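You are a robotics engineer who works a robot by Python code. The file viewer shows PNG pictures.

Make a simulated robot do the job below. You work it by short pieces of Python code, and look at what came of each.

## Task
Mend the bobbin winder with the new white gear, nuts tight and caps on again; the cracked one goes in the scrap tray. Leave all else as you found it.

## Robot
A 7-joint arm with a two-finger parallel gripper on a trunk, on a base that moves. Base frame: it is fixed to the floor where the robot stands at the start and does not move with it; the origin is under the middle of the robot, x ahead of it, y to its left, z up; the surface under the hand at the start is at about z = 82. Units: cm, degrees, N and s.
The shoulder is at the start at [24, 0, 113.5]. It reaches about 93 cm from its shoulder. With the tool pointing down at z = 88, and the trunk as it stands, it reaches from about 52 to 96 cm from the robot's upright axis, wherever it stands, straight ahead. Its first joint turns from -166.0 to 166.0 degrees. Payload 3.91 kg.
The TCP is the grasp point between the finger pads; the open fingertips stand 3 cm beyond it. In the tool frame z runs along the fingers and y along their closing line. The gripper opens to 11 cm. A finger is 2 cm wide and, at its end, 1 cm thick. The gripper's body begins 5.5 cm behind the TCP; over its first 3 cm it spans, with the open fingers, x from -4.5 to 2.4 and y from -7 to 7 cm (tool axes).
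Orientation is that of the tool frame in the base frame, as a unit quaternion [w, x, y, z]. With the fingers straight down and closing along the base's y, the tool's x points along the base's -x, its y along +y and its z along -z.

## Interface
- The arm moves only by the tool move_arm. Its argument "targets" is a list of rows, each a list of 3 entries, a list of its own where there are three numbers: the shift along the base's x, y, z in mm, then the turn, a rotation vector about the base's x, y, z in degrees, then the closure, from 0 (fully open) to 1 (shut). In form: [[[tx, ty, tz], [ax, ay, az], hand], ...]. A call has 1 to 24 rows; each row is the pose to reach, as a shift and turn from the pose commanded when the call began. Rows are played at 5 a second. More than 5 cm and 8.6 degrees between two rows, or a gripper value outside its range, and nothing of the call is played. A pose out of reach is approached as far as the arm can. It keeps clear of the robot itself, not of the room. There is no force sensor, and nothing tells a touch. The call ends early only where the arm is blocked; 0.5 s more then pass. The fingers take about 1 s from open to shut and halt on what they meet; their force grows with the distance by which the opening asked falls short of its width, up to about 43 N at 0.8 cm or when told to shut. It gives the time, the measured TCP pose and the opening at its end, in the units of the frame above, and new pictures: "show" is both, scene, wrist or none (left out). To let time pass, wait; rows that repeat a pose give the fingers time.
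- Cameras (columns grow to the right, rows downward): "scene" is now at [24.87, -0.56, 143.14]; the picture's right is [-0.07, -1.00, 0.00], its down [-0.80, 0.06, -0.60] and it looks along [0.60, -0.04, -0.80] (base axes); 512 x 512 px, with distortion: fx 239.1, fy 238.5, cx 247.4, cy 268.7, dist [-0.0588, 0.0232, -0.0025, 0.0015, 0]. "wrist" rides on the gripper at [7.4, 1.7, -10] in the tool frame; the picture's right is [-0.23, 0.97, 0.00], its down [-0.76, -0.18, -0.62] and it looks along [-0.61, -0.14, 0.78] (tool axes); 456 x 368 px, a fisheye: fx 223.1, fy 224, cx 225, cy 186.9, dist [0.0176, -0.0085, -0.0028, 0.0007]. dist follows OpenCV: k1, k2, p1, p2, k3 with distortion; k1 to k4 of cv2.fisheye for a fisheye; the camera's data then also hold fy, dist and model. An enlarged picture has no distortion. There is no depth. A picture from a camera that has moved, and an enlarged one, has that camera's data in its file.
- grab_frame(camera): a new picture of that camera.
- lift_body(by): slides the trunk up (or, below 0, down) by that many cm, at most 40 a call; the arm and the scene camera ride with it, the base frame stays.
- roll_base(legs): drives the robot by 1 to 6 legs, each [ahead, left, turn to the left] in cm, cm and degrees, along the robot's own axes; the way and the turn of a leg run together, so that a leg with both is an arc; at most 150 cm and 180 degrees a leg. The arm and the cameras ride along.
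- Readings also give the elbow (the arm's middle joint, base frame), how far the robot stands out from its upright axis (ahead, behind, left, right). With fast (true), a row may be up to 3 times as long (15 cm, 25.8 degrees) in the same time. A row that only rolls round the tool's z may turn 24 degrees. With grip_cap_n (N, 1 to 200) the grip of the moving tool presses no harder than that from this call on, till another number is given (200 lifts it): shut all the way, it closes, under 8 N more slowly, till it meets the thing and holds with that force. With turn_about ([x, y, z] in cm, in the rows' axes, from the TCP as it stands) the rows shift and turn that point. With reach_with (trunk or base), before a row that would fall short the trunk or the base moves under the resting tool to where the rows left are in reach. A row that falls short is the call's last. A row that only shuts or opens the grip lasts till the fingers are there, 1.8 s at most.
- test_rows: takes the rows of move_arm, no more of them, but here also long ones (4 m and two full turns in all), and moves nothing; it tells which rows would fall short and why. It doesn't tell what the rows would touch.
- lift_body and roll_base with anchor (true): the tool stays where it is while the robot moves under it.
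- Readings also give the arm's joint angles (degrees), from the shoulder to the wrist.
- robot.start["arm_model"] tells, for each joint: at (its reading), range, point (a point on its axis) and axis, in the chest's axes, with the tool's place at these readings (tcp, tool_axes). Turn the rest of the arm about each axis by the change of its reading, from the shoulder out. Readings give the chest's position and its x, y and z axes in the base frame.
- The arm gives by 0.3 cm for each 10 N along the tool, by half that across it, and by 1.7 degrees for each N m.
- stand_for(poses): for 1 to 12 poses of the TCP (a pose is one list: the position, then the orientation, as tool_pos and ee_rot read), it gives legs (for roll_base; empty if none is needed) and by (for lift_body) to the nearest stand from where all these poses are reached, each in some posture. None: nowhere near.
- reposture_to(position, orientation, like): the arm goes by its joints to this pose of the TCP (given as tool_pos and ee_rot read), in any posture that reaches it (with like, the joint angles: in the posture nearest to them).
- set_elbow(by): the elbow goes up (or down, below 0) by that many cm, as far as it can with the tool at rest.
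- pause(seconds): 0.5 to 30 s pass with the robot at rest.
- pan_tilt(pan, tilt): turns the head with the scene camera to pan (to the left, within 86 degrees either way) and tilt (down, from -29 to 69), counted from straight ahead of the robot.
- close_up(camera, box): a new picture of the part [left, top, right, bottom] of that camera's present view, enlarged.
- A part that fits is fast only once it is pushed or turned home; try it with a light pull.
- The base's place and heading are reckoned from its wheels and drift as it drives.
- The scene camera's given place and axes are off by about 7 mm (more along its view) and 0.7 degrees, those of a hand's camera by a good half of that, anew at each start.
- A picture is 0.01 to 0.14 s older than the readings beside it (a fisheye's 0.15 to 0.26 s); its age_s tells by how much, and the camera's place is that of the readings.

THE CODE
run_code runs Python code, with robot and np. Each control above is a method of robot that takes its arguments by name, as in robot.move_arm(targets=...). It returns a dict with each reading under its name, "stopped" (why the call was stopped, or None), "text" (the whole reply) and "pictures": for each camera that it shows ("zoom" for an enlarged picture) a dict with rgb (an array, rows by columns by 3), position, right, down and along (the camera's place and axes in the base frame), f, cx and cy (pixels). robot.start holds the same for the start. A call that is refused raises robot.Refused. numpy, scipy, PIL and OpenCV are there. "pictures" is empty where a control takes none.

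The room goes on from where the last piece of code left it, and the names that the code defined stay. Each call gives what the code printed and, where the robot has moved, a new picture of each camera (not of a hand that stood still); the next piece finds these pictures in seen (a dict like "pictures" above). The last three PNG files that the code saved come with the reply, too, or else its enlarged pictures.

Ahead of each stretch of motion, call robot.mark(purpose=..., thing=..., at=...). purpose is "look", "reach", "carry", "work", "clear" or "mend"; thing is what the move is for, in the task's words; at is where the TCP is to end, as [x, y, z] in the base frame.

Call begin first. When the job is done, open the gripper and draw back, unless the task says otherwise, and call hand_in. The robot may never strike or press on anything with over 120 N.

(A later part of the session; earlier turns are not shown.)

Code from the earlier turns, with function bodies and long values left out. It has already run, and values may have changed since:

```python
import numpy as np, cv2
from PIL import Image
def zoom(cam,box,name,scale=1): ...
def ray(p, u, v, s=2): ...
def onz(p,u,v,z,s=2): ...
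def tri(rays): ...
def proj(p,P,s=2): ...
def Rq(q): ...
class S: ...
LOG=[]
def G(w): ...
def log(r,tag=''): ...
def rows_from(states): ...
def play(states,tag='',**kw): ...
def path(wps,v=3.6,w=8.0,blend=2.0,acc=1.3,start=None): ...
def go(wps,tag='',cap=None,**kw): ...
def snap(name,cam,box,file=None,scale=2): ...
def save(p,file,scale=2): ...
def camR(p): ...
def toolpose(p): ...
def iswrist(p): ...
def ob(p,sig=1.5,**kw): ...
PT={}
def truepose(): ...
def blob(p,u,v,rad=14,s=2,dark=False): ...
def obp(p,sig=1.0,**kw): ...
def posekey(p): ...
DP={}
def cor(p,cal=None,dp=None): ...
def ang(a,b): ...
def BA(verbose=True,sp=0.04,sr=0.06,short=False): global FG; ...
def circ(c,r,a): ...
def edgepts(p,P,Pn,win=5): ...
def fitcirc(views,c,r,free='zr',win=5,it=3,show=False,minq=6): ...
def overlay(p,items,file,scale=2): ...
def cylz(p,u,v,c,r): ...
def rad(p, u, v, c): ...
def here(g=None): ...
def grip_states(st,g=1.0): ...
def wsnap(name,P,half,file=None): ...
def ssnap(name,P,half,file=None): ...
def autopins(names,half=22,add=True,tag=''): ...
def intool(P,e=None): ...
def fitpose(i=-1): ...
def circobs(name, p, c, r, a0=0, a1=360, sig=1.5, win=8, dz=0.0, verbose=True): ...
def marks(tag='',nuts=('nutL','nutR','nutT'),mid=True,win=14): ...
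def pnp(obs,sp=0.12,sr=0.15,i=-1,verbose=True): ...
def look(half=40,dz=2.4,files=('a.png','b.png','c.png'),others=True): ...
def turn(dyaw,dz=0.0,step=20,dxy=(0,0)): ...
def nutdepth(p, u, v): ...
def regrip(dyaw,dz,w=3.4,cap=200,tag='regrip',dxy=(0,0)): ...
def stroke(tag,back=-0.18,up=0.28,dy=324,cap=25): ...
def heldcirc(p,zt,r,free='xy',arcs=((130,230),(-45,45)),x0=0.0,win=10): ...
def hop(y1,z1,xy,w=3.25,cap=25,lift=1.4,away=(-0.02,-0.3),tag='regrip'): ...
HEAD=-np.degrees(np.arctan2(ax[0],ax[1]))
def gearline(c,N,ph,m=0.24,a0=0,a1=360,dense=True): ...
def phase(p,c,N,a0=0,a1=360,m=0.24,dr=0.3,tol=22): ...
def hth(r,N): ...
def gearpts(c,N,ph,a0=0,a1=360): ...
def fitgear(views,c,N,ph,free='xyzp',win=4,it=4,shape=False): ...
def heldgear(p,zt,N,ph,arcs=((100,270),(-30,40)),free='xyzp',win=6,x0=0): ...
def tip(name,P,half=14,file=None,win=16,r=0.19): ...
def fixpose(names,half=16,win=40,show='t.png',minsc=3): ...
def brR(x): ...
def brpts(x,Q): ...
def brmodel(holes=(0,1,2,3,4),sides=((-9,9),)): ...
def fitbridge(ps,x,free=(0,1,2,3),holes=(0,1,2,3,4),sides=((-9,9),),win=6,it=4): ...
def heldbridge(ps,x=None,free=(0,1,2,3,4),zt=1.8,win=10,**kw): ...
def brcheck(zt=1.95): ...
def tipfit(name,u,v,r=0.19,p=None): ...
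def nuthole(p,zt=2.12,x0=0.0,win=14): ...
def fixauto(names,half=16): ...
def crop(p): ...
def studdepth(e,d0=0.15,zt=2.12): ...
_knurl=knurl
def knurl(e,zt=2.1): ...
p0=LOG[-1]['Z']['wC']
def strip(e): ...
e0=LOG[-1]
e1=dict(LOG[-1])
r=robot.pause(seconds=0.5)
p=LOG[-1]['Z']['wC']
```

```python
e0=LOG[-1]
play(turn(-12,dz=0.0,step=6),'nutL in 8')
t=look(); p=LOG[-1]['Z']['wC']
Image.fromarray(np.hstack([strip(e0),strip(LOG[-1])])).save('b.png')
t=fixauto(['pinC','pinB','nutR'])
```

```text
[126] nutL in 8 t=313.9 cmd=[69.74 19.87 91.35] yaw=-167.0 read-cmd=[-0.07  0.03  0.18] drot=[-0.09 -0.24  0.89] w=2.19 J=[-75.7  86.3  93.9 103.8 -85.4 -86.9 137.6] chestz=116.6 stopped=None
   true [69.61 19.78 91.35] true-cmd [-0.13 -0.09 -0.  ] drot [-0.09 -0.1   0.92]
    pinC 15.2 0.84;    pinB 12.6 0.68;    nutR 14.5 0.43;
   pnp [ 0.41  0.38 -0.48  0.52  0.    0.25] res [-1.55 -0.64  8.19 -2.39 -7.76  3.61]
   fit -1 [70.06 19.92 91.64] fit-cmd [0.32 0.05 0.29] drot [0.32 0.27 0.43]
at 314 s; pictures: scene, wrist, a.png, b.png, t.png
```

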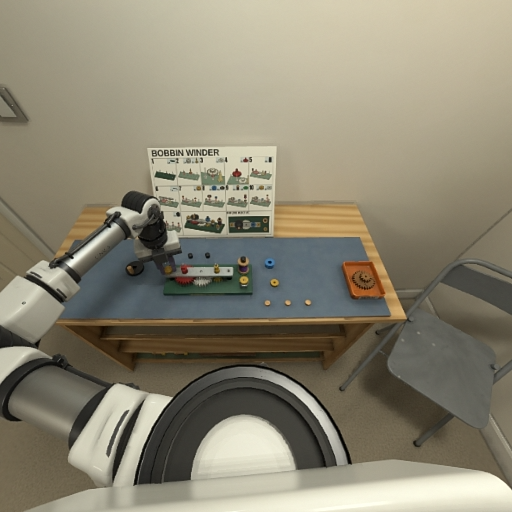

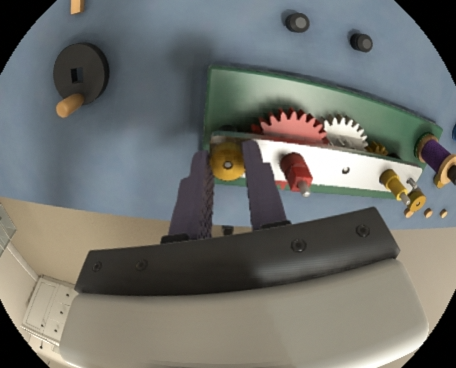

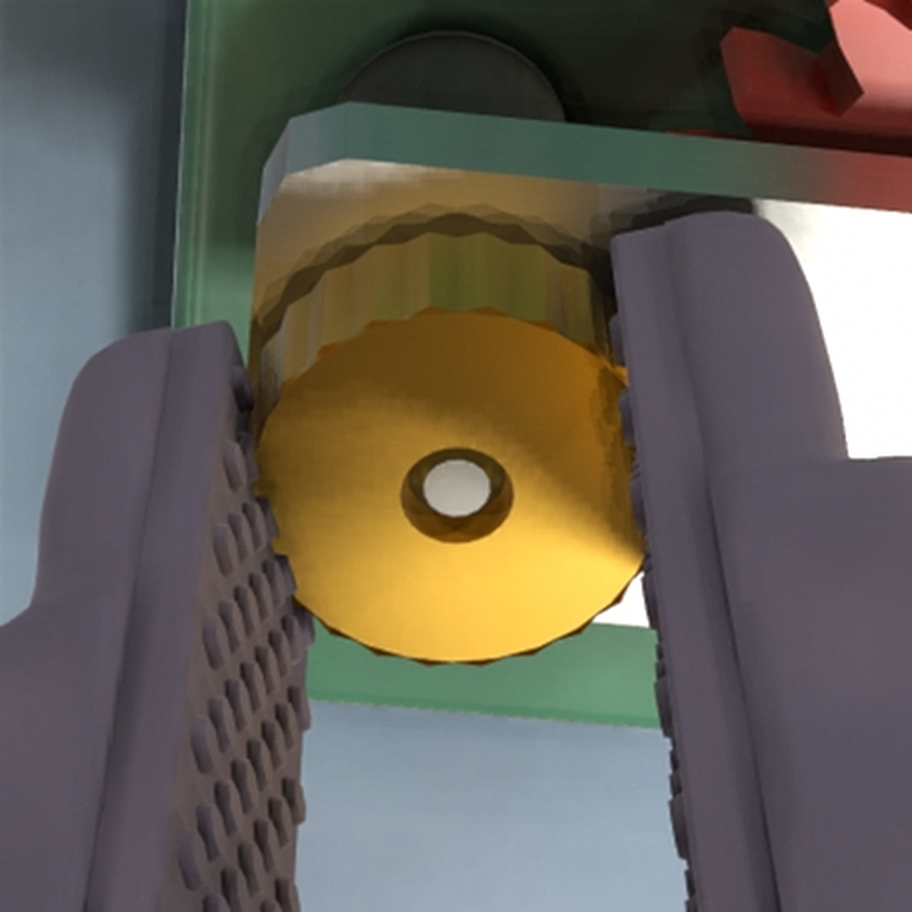

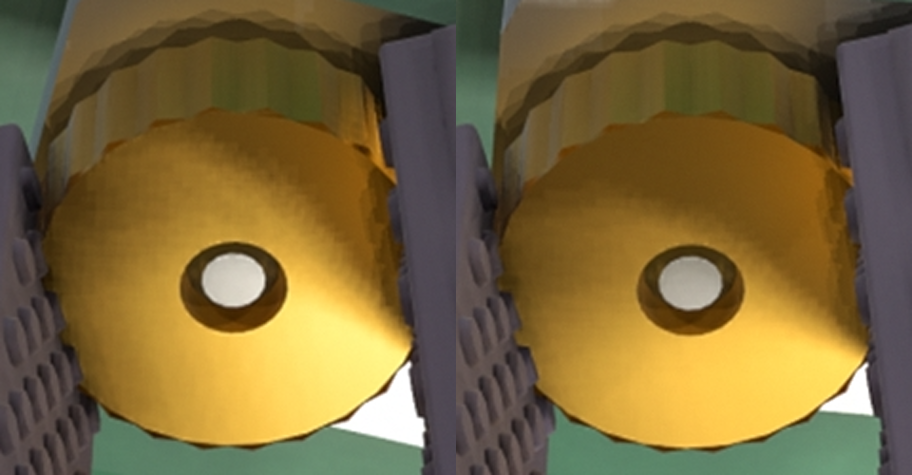

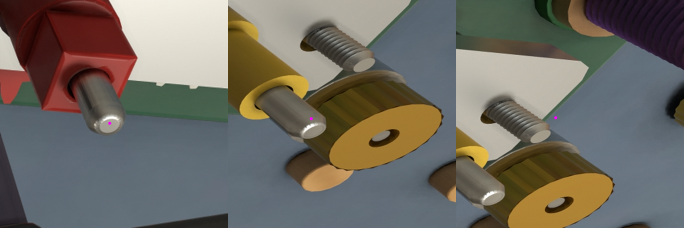

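```python
Z=LOG[-1]['Z']; k=posekey(Z['t_pinC']); DP[k]=np.zeros(6)
for n,(u,v) in {'pinC':(440,496),'pinB':(340,524),'nutR':(340,544)}.items():
    o,d=ray(cor(Z['t_'+n]),u,v); P=o+d*(PT[n][2]-o[2])/d[2]; print(n,P,P-PT[n])
x=nuthole(Z['wC']); print(x[:3]-PT['nutL'])
ps=ssnap('sW',[69,9,85],62,'a.png')
def wmodel():
    return [np.r_[PT[n],0.19] for n in ['pinC','nutL','pinB','nutR','nutT']]+[np.r_[PT['capS'],0.5]]
overlay(ps,wmodel()+[brpts(np.array([69.07,10.84,88,HEAD,0,0]),brmodel()[0])],'a.png')
pw=wsnap('wW',[68.8,5,88],70); overlay(pw,wmodel()+[brpts(np.array([69.07,10.84,88,HEAD,0,0]),brmodel()[0])],'b.png')
```

```text
pinC [69.13 14.96 91.61] [-0.21 -0.03  0.  ]
pinB [68.2   5.38 91.62] [-0.52 -0.02  0.  ]
nutR [67.88  1.88 89.12] [-0.61 -0.03  0.  ]
   hole [69.93 19.91 89.52  0.34] tool [-0.13 -0.01  2.12] 56 2.53
[0.3  0.13 0.4 ]
at 314 s; pictures: a.png, b.png
```

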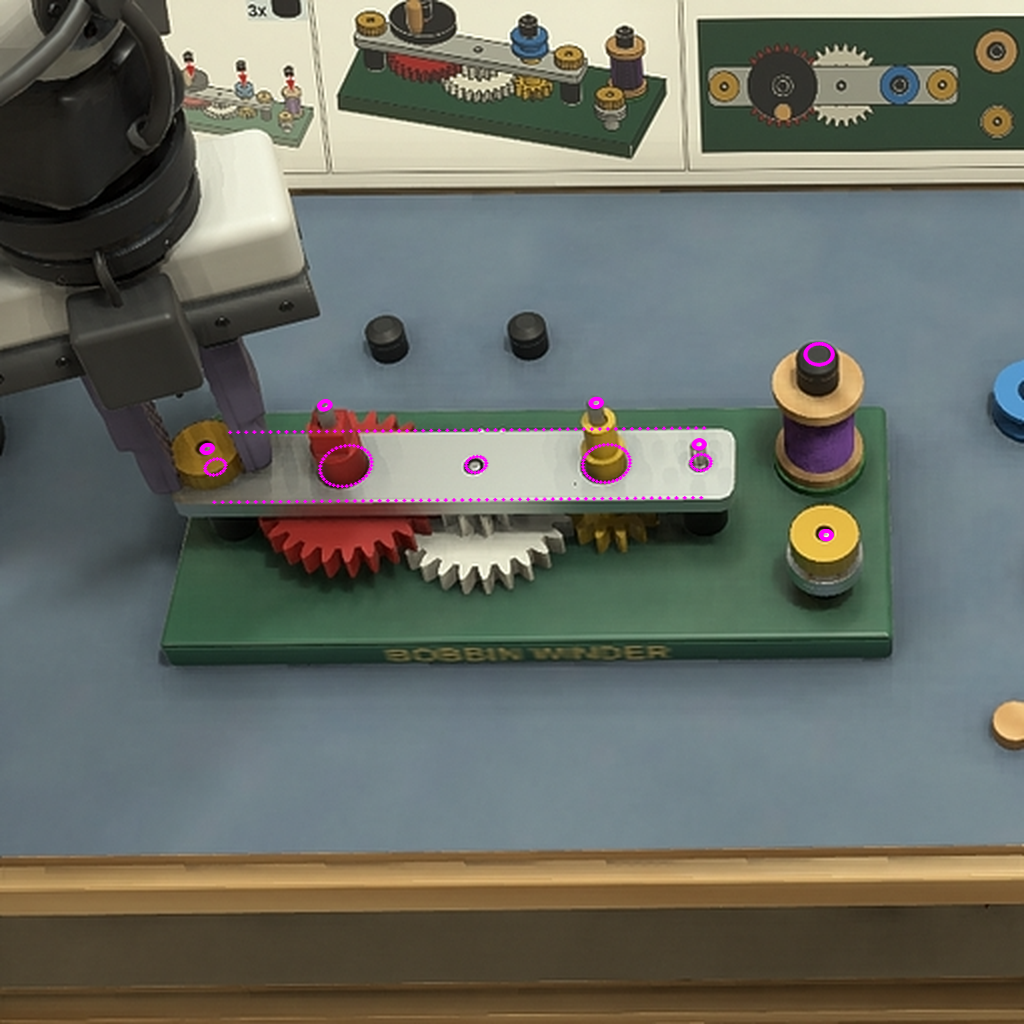

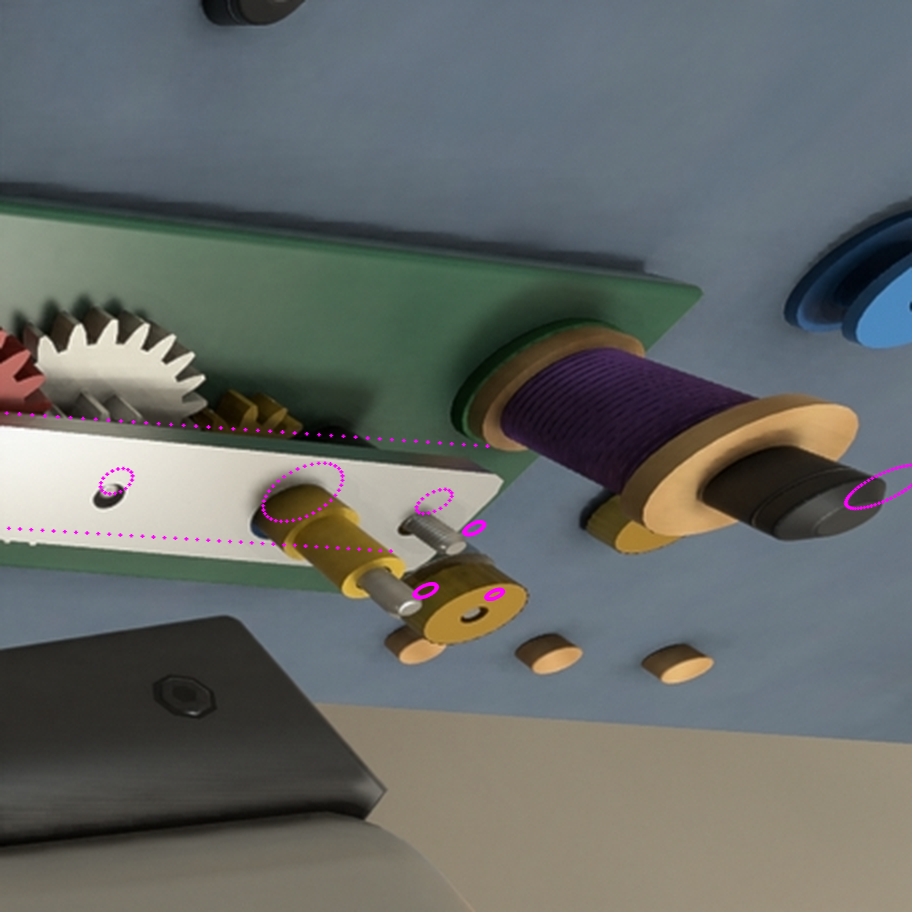

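```python
e0=LOG[-1]
play(turn(-16,dz=0.0,step=6),'nutL in 9')
r=robot.pause(seconds=0.5)
t=look(); p=LOG[-1]['Z']['wC']
print(studdepth(LOG[-1],0.06))
Image.fromarray(np.hstack([strip(e0),strip(LOG[-1])])).save('b.png')
t=fixauto(['pinC','pinB','nutR'])
```

```text
[127] nutL in 9 t=315.2 cmd=[69.74 19.87 91.35] yaw=-183.0 read-cmd=[-0.08  0.03  0.18] drot=[-0.35 -0.11  0.59] w=2.29 J=[-75.6  86.2  94.5 103.7 -85.4 -86.3 154. ] chestz=116.98 stopped=None
   true [69.62 19.8  91.32] true-cmd [-0.12 -0.07 -0.03] drot [-0.24 -0.17  0.34]
(np.float64(0.072), 0.27, 0.0)
    pinC 14.8 0.51;    pinB 24.2 0.23;    nutR 43.1 0.41;
   pnp [ 0.07 -0.02  0.09 -0.02 -0.05 -0.07] res [ 0.16  0.27 -0.29 -0.39  0.14 -0.04]
   fit -1 [69.59 19.75 91.25] fit-cmd [-0.15 -0.12 -0.1 ] drot [-0.18 -0.19  0.43]
at 316 s; pictures: scene, wrist, a.png, b.png, t.png
```

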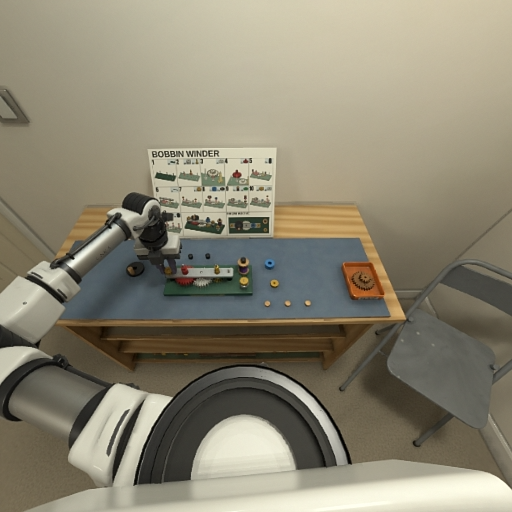

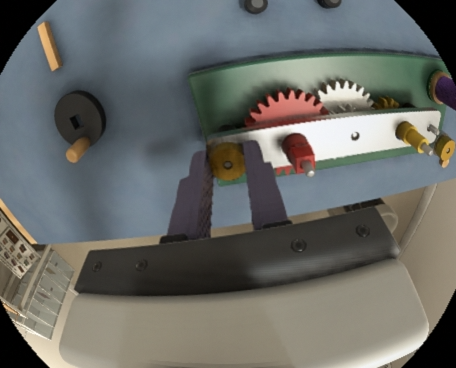

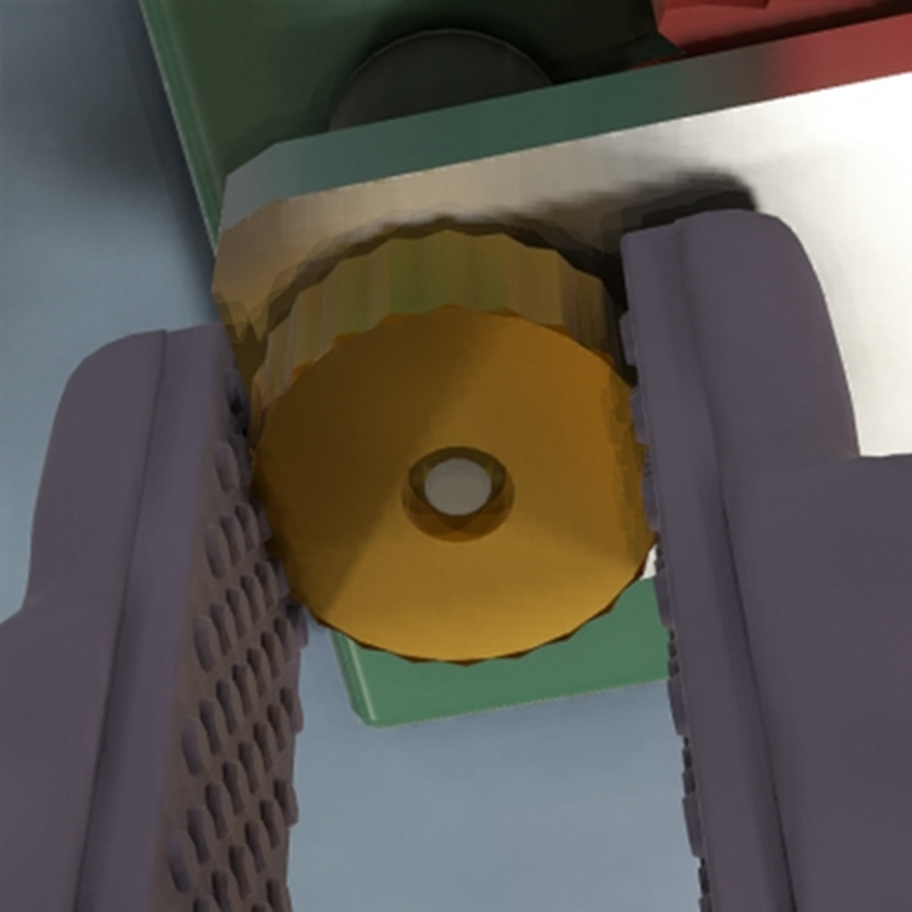

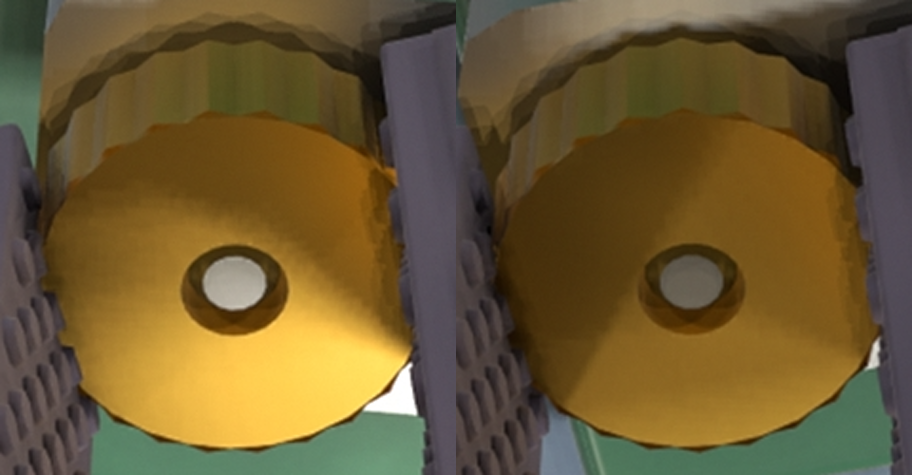

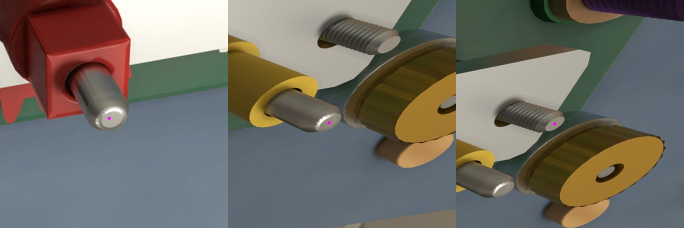

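```python
robot.mark(purpose='clear',thing='left nut',at=[69.74,19.87,96.0])
play([here(G(3.5))],'open')
robot.mark(purpose='reach',thing='right nut',at=[66.2,-12,86.15])
st=path([(69.74,19.87,96.6,-175,G(3.5),2.5),(66.2,-12,96.6,10,G(3.7),3.6),(66.2,-12,89.6,20,G(3.7),2.0)],w=20,blend=1.4)
print(len(st)); print(robot.test_rows(targets=rows_from(st))['text'][:300])
play(st,'to nutR',fast=True)
robot.pause(seconds=0.5)
t,_=truepose()
p=wsnap('nut',[66.0,-12,83.9],50,'a.png')
x,n,m=fitcirc([(p,0,360)],[66.0,-12,83.94],1.23,'xy',win=20,it=4); print(x,n,m)
x,n,m=fitcirc([(p,0,360)],x[:3],0.34,'xy',win=8,it=4); print(x,n,m,x[:3]-t)
```

```text
[128] open t=317.2 cmd=[69.74 19.87 91.35] yaw=-183.0 read-cmd=[0.02 0.13 0.01] drot=[-0.23  0.01 -0.21] w=3.5 J=[-75.7  86.1  94.5 103.6 -85.3 -86.3 155. ] chestz=116.98 stopped=None
16
every row is in reach
[129] to nutR t=320.8 cmd=[ 66.2 -12.   89.6] yaw=20.0 read-cmd=[-0.19 -0.1   0.01] drot=[ 0.27 -0.19  0.39] w=3.6 J=[-42.2  84.6  97.3 115.9 -81.6 -86.  -94.5] chestz=117.02 stopped=None
   true [ 66.08 -12.08  89.43] true-cmd [-0.12 -0.08 -0.17] drot [ 0.23 -0.28  0.1 ]
[ 66.03 -11.86  83.94   1.23] 90 0.0
[ 66.03 -11.87  83.94   0.34] 90 0.22 [-0.05  0.22 -5.49]
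at 321 s; pictures: scene, wrist, a.png
```

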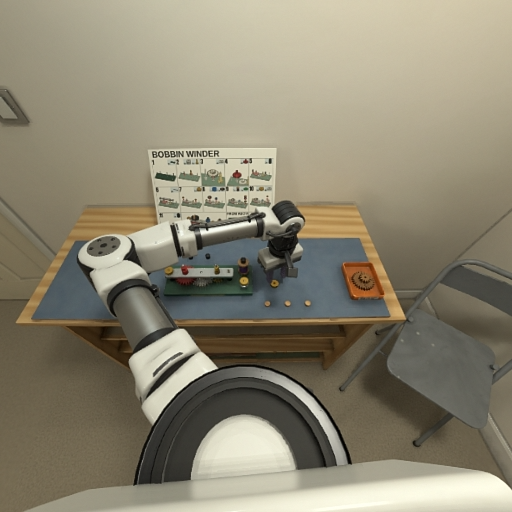

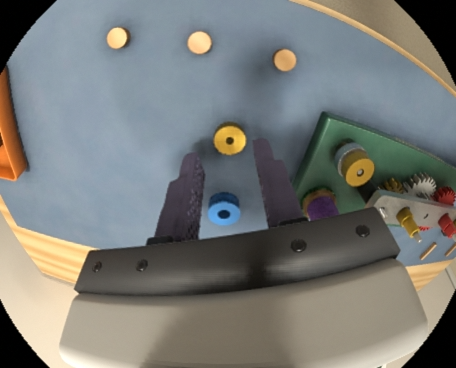

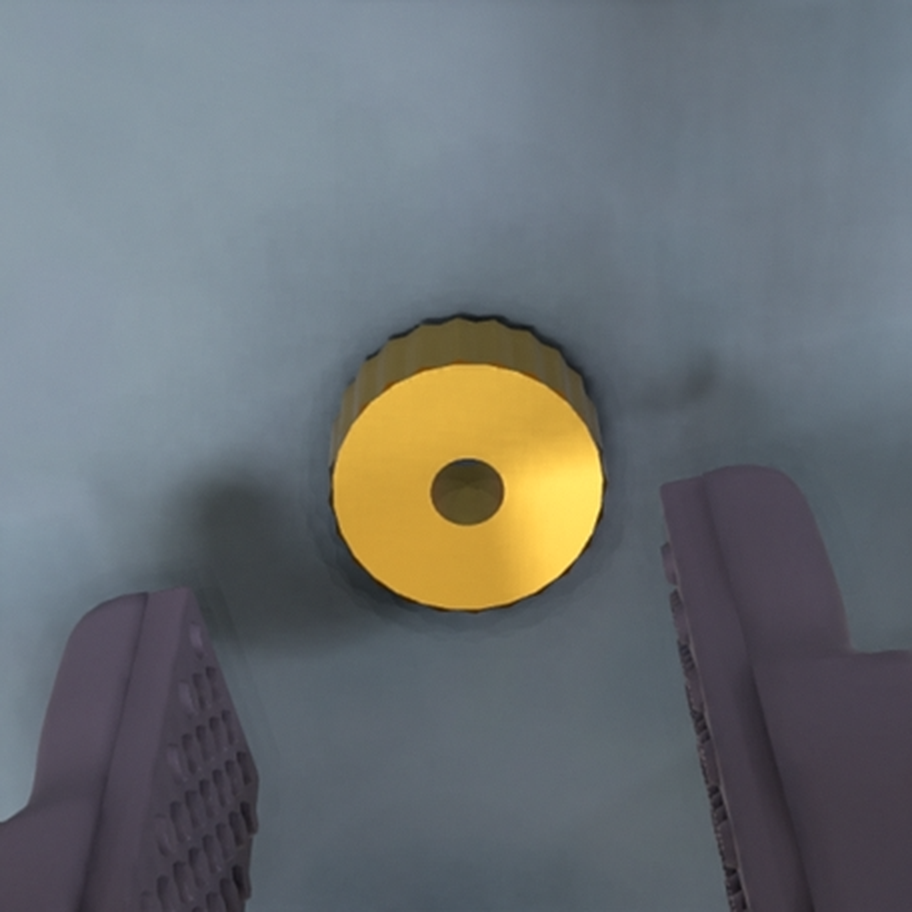

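```python
go([(66.16,-11.85,86.17,20,G(3.7),1.3)],'at nutR 2')
play([here(1.0)],'grip nutR 2',grip_cap_n=25)
robot.mark(purpose='carry',thing='right nut',at=[68.66,1.95,91.7])
st=path([(66.16,-11.85,95.6,55,1.0,2.2),(68.66,1.92,95.6,110,1.0,2.4),(68.66,1.92,92.95,110,1.0,0.9)],w=14,blend=1.2)
print(len(st)); play(st,'nutR over stud',fast=True)
robot.pause(seconds=0.5)
t=look()
t=fixauto(['nutT','pinB','pinC'])
x=nuthole(LOG[-1]['Z']['wC']); print(x[:2]-PT['nutR'][:2])
```

```text
[130] at nutR 2 t=322.6 cmd=[ 66.16 -11.85  86.17] yaw=20.0 read-cmd=[-0.25 -0.06 -0.06] drot=[ 0.27 -0.19  0.28] w=3.6 J=[-42.3  81.7 100.7 114.6 -77.6 -83.9 -93.9] chestz=117.02 stopped=None
[131] grip nutR 2 t=323.8 cmd=[ 66.16 -11.85  86.17] yaw=20.0 read-cmd=[-0.27 -0.06 -0.09] drot=[ 0.27 -0.19  0.28] w=2.34 J=[-42.3  81.7 100.8 114.7 -77.6 -83.9 -93.9] chestz=117.02 stopped=None
14
[132] nutR over stud t=327.0 cmd=[68.66  1.92 92.95] yaw=110.0 read-cmd=[0.07 0.05 0.  ] drot=[-0.23 -0.12 -0.21] w=0.01 J=[ -60.1   84.5   91.7  114.7  -84.4  -90.6 -164.4] chestz=116.72 stopped=None
   true [68.49  1.85 92.83] true-cmd [-0.17 -0.07 -0.12] drot [-0.1  -0.02 -0.27]
    nutT 38.6 0.82;    pinB 10.0 0.5;    pinC 0.5 nan;
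   pnp [ 0.2   0.27  0.14  0.18  0.02 -0.27] res [ 1.86  1.73 -5.18 -3.63  4.04  2.12]
   fit -1 [68.61  1.9  92.59] fit-cmd [-0.05 -0.02 -0.36] drot [ 0.1   0.25 -0.13]
   hole [68.54  1.69 90.47  0.34] tool [0.19 0.13 2.12] 4 0.23
[ 0.04 -0.23]
at 328 s; pictures: scene, wrist, a.png, t.png
```

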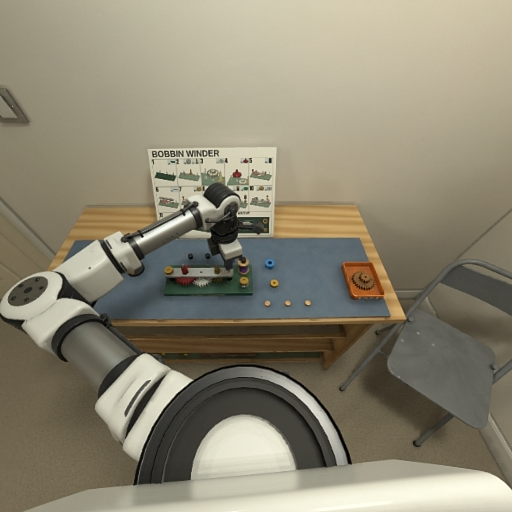

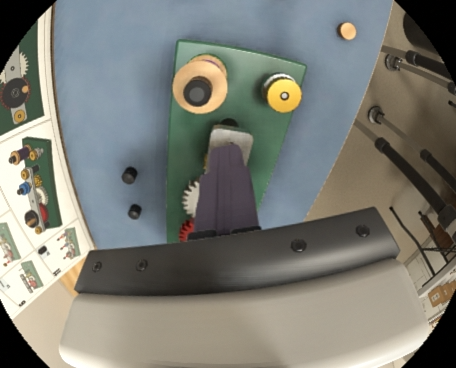

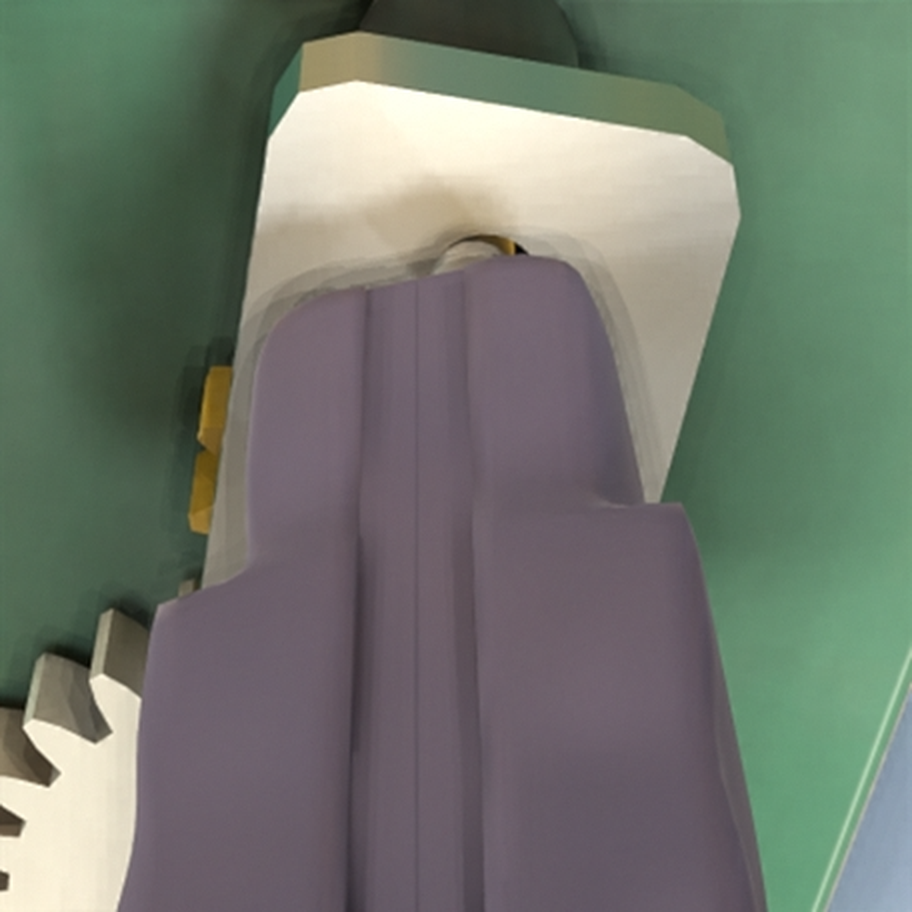

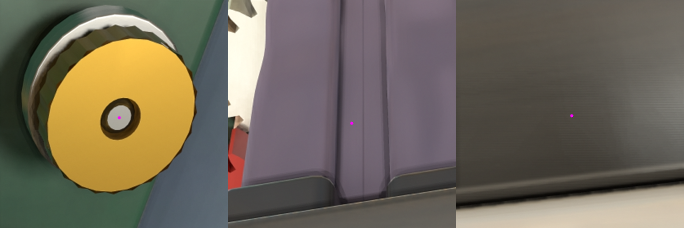

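```python
ps=ssnap('sN',[66,-12,83.5],22,'a.png')
print(fitcirc([(ps,0,360)],[66.0,-11.9,83.94],1.23,'xy',win=12,it=4))
for e in LOG[-5:]: print(e['tag'],e['p'],e['pos'],e['w'],e['chest'])
print(st)
```

```text
(array([ 66.06, -11.92,  83.94,   1.23]), 90, 0.26)
open [69.74 19.87 91.35] [69.76 20.   91.36] 3.5 [ 14.02  -0.07 116.98]
to nutR [ 66.2 -12.   89.6] [ 66.01 -12.1   89.61] 3.6 [ 14.03  -0.07 117.02]
at nutR 2 [ 66.16 -11.85  86.17] [ 65.91 -11.91  86.11] 3.6 [ 14.02  -0.07 117.02]
grip nutR 2 [ 66.16 -11.85  86.17] [ 65.89 -11.91  86.08] 2.34 [ 14.02  -0.07 117.02]
nutR over stud [68.66  1.92 92.95] [68.73  1.97 92.95] 0.01 [ 14.05  -0.05 116.72]
[(np.float64(66.16), np.float64(-11.85), np.float64(86.90128585595701), np.float64(22.71421049400798), np.float64(1.0)), (np.float64(66.16), np.float64(-11.85), np.float64(88.73951469753449), np.float64(29.53690502796467), np.float64(1.0)), (np.float64(66.16), np.float64(-11.85), np.float64(90.83256005031356), np.float64(37.30536604040029), np.float64(1.0)), (np.float64(66.16), np.float64(-11.85), np.float64(92.92560540309263), np.float64(45.07382705283585), np.float64(1.0)), (np.float64(66.1793685709461), np.float64(-11.743317911228832), np.float64(95.01293732305145), np.float64(53.24719088391103), np.float64(1.0)), (np.float64(66.53948581210265), np.float64(-9.759792146938599), np.float64(95.6), np.float64(63.34868786625831), np.float64(1.0)), (np.float64(66.94736459826623), np.float64(-7.513195792749595), np.float64(95.6), np.float64(72.3220211618571), np.float64(1.0)), (np.float64(67.35524338442981), np.float64(-5.266599438560586), np.float64(95.6), np.float64(81.2953544574559), np.float64(1.0)), (np.float64(67.76312217059339), np.float64(-3.0200030843715737), np.float64(95.6), np.float64(90.26868775305472), np.float64(1.0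)), (np.float64(68.17100095675697), np.float64(-0.7734067301825656), np.float64(95.6), np.float64(99.24202104865353), np.float64(1.0)), (np.float64(68.55786274735199), np.float64(1.357428012414738), np.float64(95.4846220621499), np.float64(107.7529804417437), np.float64(1.0)), (np.float64(68.65989570323966), np.float64(1.9194255334440138), np.float64(94.44612474641434), np.float64(109.99770547127238), np.float64(1.0)), (np.float64(68.66), np.float64(1.92), np.float64(93.58988261543035), np.float64(110.0), np.float64(1.0)), (np.float64(68.66), np.float64(1.92), np.float64(92.95), np.float64(110.0), np.float64(1.0))]
at 328 s; pictures: a.png
```

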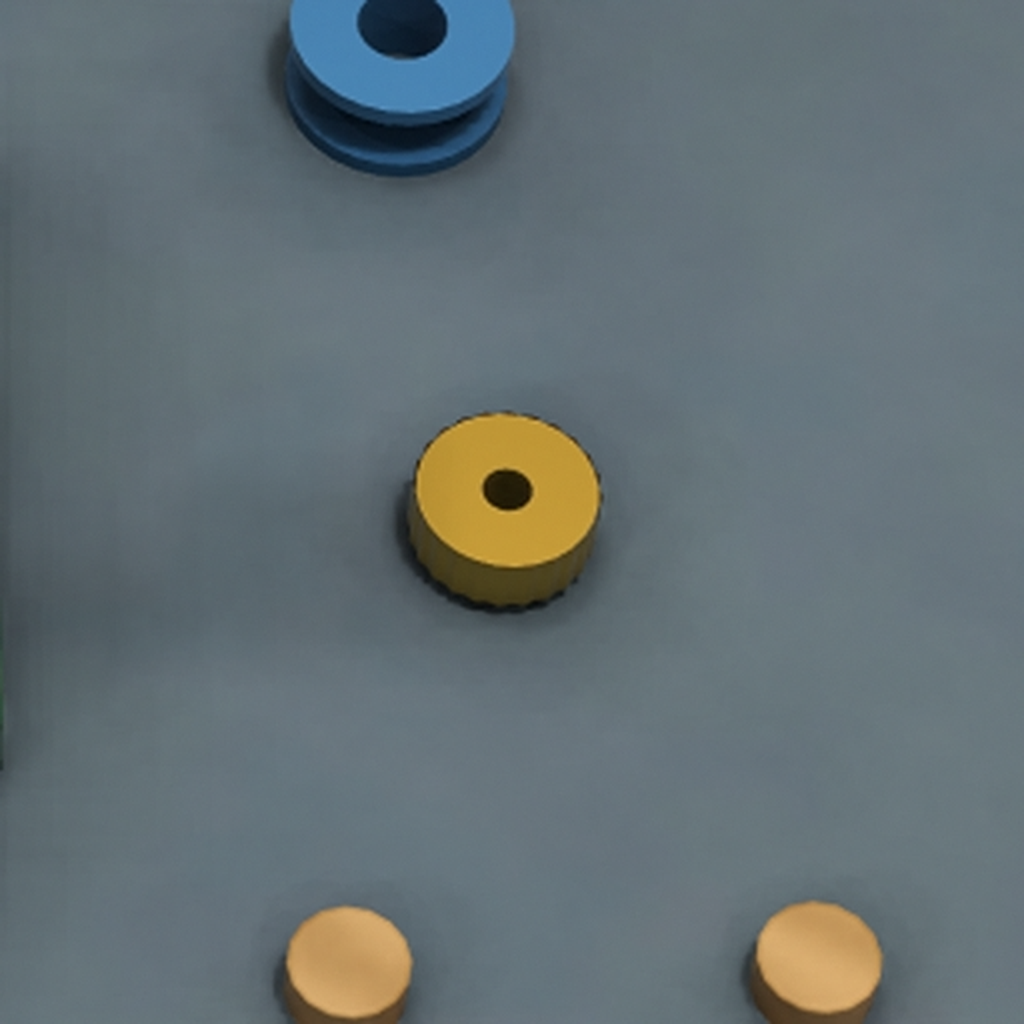

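```python
robot.mark(purpose='mend',thing='right nut',at=[66.2,-11.88,86.0])
st=path([(68.66,1.92,95.8,110,G(0.6),2.0),(66.22,-11.86,95.8,55,G(3.7),3.0),(66.22,-11.86,88.5,50,G(3.7),2.0),(66.22,-11.86,86.0,50,G(3.7),1.0)],w=14,blend=1.2)
play(st,'at nutR 3',fast=True)
robot.pause(seconds=0.5)
t=look()
p=LOG[-1]['Z']['wC']
x,n,m=fitcirc([(p,0,360)],[66.05,-11.9,83.94],0.34,'xy',win=14,it=4); print(x,n,m,intool(x[:3]))
```

```text
[133] at nutR 3 t=330.5 cmd=[ 66.22 -11.86  86.  ] yaw=50.0 read-cmd=[ 0.   -0.07 -0.16] drot=[ 0.   0.  -0.2] w=3.69 J=[ -42.4   80.6   99.7  114.1  -77.5  -85.2 -123. ] chestz=116.83 stopped=None
   true [ 66.08 -11.93  85.83] true-cmd [-0.14 -0.07 -0.17] drot [ 0.13  0.1  -0.25]
[ 65.93 -11.82  83.94   0.34] 90 0.25 [0.01 0.18 1.89]
at 331 s; pictures: scene, wrist, a.png
```

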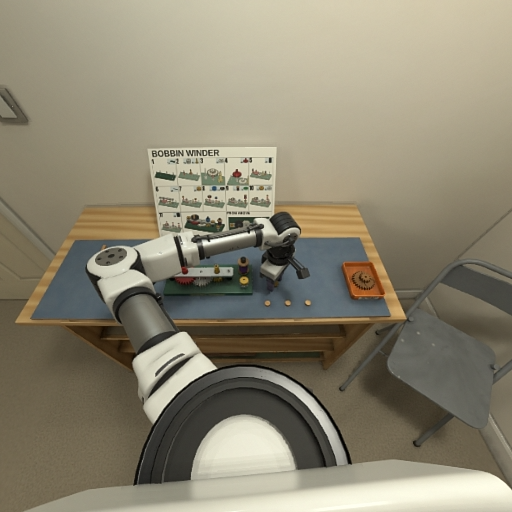

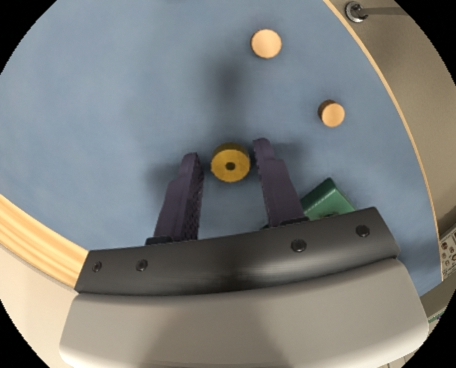

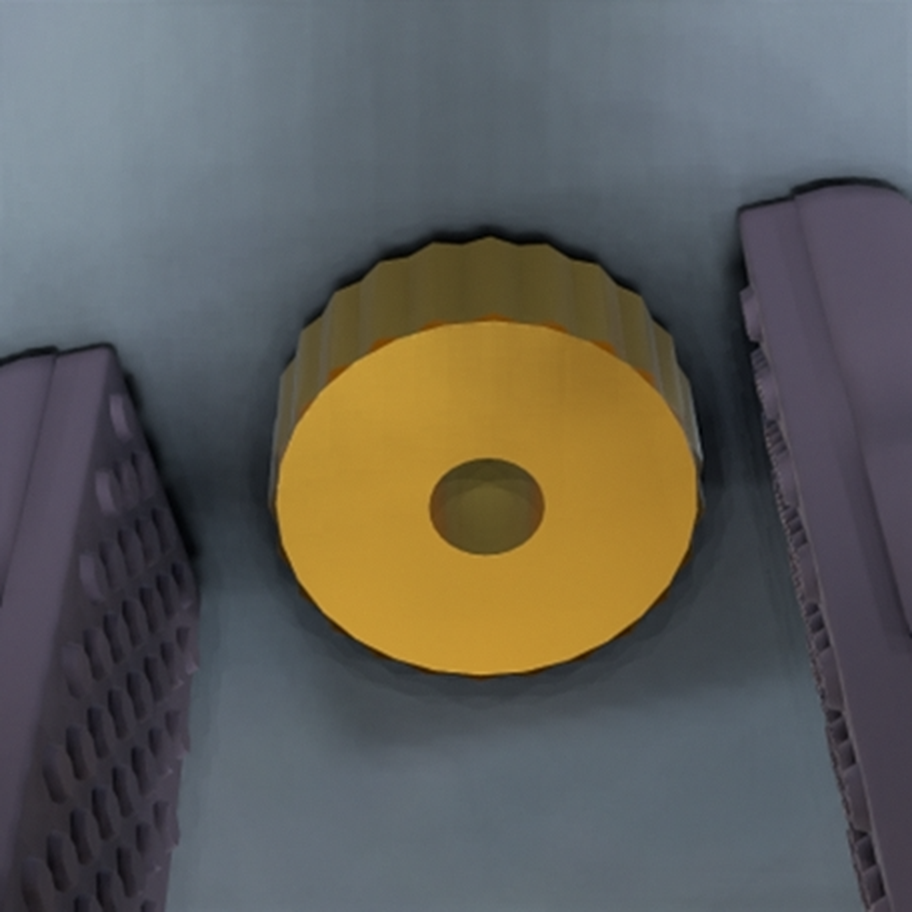

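```python
play([here(1.0),here(1.0),here(1.0)],'grip nutR 3',grip_cap_n=28)
go([(66.2,-11.84,87.4,50,1.0,0.7)],'lift nutR 3')
robot.pause(seconds=0.5)
t=look()
p=LOG[-1]['Z']['wC']
x=nuthole(p,zt=1.92); print(fitcirc([(p,50+130,50+230)],x[:3],1.22,'r',win=4))
```

```text
[134] grip nutR 3 t=332.8 cmd=[ 66.22 -11.86  86.  ] yaw=50.0 read-cmd=[-0.01 -0.07 -0.14] drot=[ 0.   0.  -0.2] w=2.21 J=[ -42.4   80.6   99.7  114.2  -77.5  -85.2 -122.9] chestz=116.83 stopped=None
[135] lift nutR 3 t=333.8 cmd=[ 66.2  -11.84  87.4 ] yaw=50.0 read-cmd=[-0.06  0.07 -0.03] drot=[ 0.   0.  -0.2] w=2.21 J=[ -42.6   81.5   98.1  114.9  -78.9  -86.5 -123. ] chestz=116.83 stopped=None
   true [ 66.18 -11.8   87.37] true-cmd [-0.02  0.04 -0.03] drot [ 0.05  0.03 -0.2 ]
   hole [ 66.18 -11.8   85.45   0.34] tool [-0.   -0.01  1.92] 90 0.01
(array([ 66.18, -11.8 ,  85.45,   1.23]), 25, 0.27)
at 334 s; pictures: scene, wrist, a.png
```

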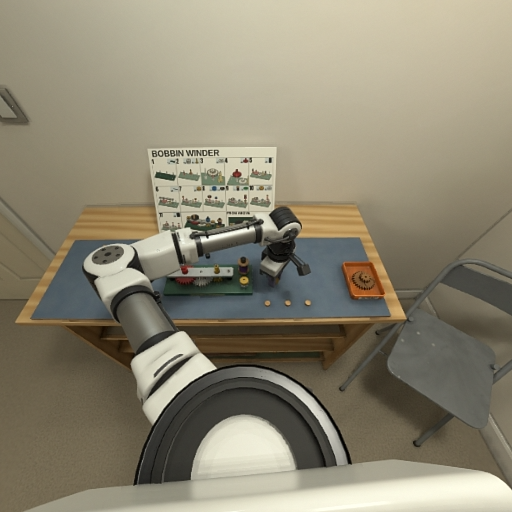

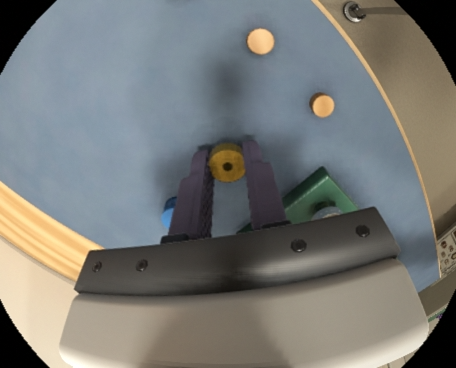

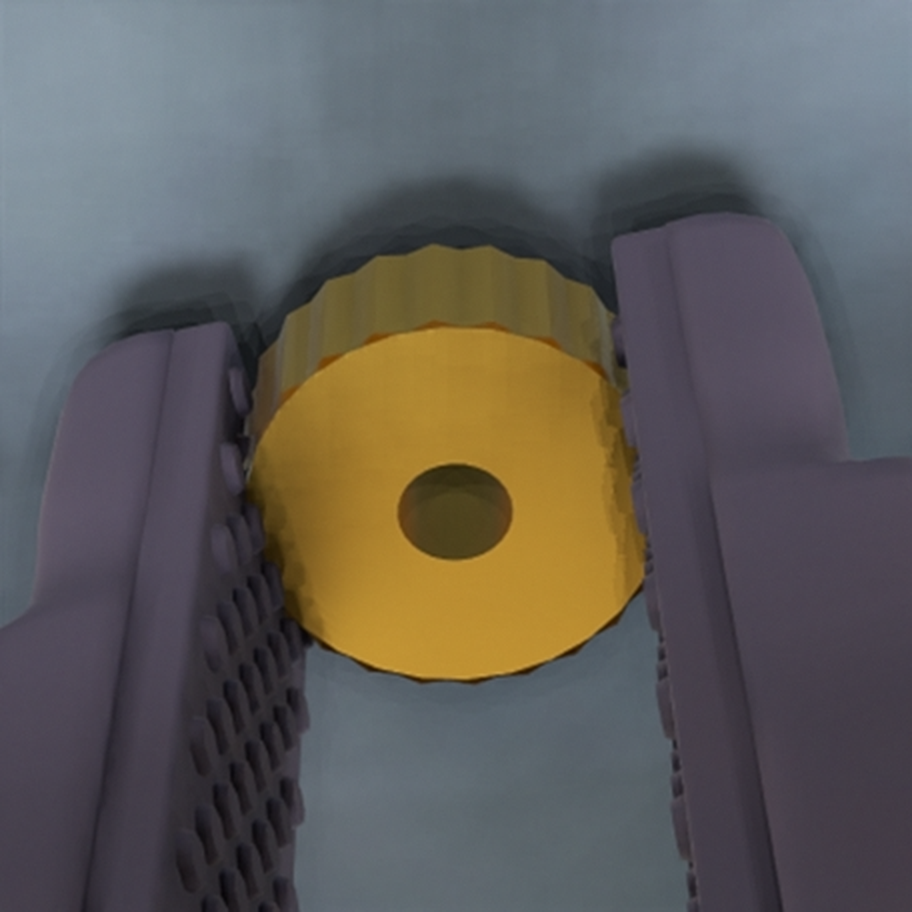

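```python
robot.mark(purpose='carry',thing='right nut',at=[68.66,1.97,91.5])
go([(66.2,-11.84,95.4,62,1.0,2.2),(68.66,1.95,95.4,110,1.0,2.4),(68.66,1.95,92.8,110,1.0,0.9)],'nutR over stud',blend=1.2)
robot.pause(seconds=0.5)
t=look()
t=fixauto(['nutT'])
x=nuthole(LOG[-1]['Z']['wC'],zt=1.92); print(x[:2]-PT['nutR'][:2])
pb=wsnap('brE',[68.5,1.0,88],50,'b.png')
overlay(pb,wmodel()+[brpts(np.array([69.07,10.84,88,HEAD,0,0]),brmodel(sides=((-10.2,9),))[0])],'b.png')
```

```text
[136] nutR over stud t=337.3 cmd=[68.66  1.95 92.8 ] yaw=110.0 read-cmd=[-0.43 -0.08  0.  ] drot=[ 0.    0.   -0.21] w=2.21 J=[ -60.4   85.    91.2  115.4  -85.   -91.1 -164.8] chestz=116.19 stopped=None
   true [68.27  1.95 92.48] true-cmd [-0.39  0.   -0.32] drot [ 0.08  0.04 -0.24]
    nutT 38.2 0.63;
   pnp [-0.01  0.01  0.   -0.02 -0.02  0.  ] res [ 0.02 -0.01]
   fit -1 [68.25  1.94 92.48] fit-cmd [-0.41 -0.01 -0.32] drot [ 0.07  0.05 -0.23]
   hole [68.25  1.94 90.56  0.34] tool [-0.   -0.01  1.92] 81 0.0
[-0.24  0.02]
at 338 s; pictures: scene, wrist, a.png, t.png, b.png
```

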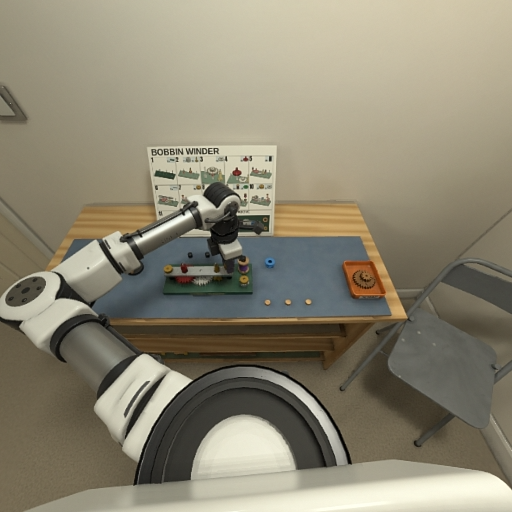

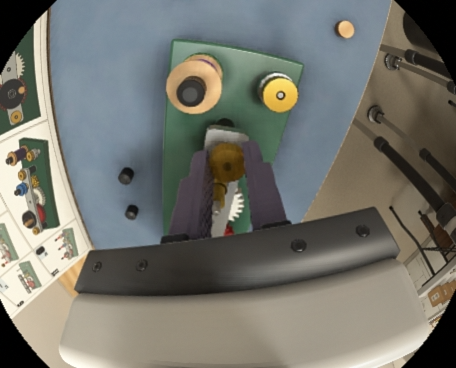

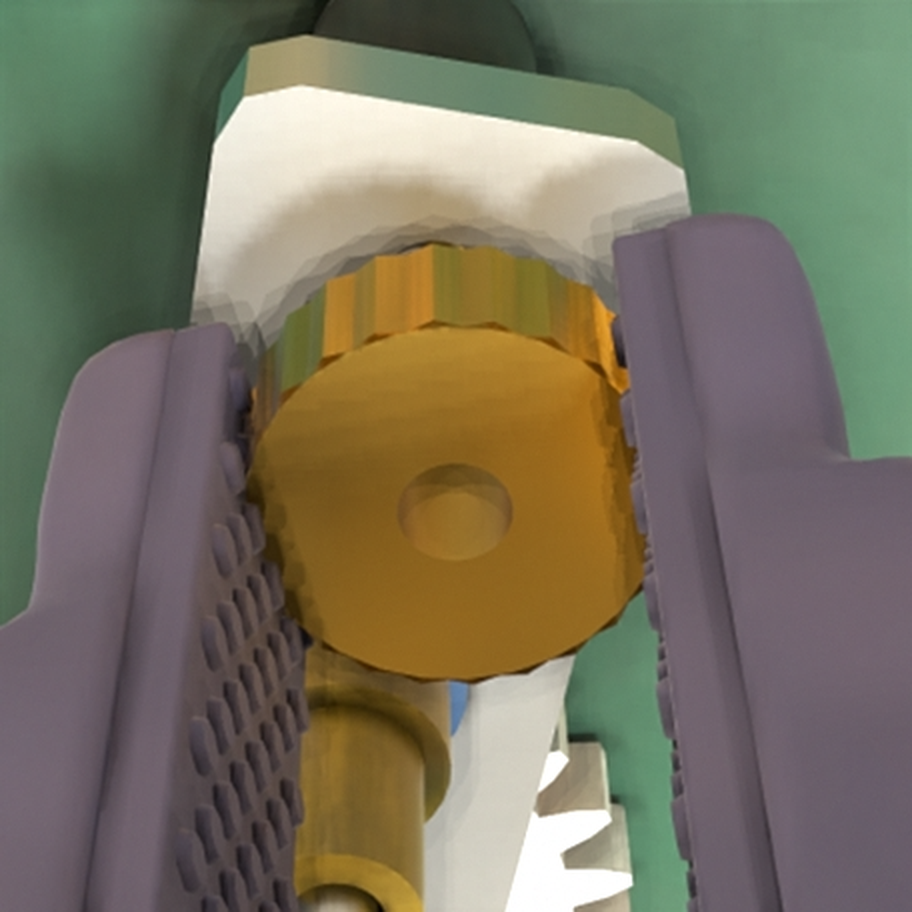

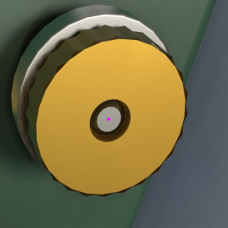

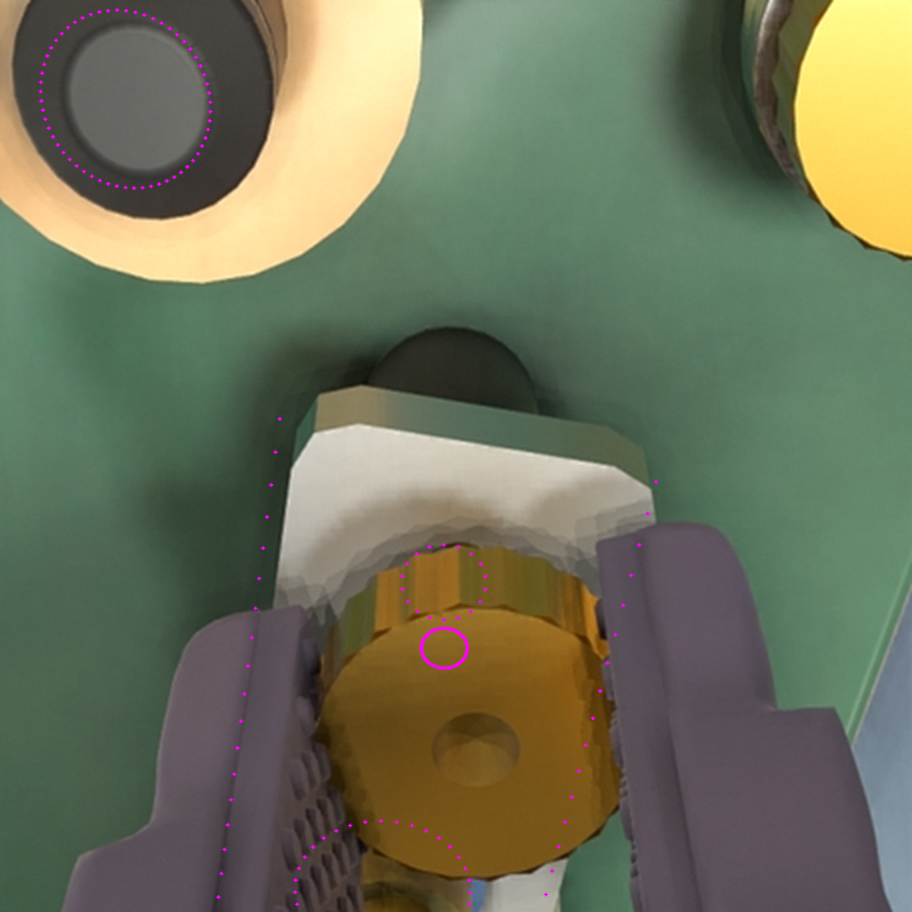

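```python
Z=LOG[-1]['Z']
pp=wsnap('t_pinB',PT['pinB'],16,'a.png')
x,n,m=fitcirc([(pb,0,360)],PT['capS']+[-0.06,0,0],0.4,'xyr',win=4); uvS=proj(cor(pb),x[:3],2)[0]; print(x,n,m,uvS)
oT=tipfit('nutT',109*4,119*4)
t=pnp([oT,(PT['capS'],pb,uvS[0],uvS[1],2.0)])
x=nuthole(Z['wC'],zt=1.92); print(x[:2]-PT['nutR'][:2], proj(cor(pp),PT['pinB'],2))
```

```text
[70.83 -2.67 90.96  0.4 ] 90 0.23 [137.77  99.41]
    nutT [435.1 477. ] 90 0.63
   pnp [-0.03  0.02  0.04  0.03 -0.04  0.16] res [ 0.35 -0.15 -0.36  0.2 ]
   fit -1 [68.29  1.91 92.64] fit-cmd [-0.37 -0.04 -0.16] drot [ 0.05  0.06 -0.19]
   hole [68.3   1.91 90.72  0.34] tool [-0.   -0.01  1.92] 81 0.0
[-0.2  -0.01] [[468.24 433.65]]
at 338 s; pictures: a.png
```

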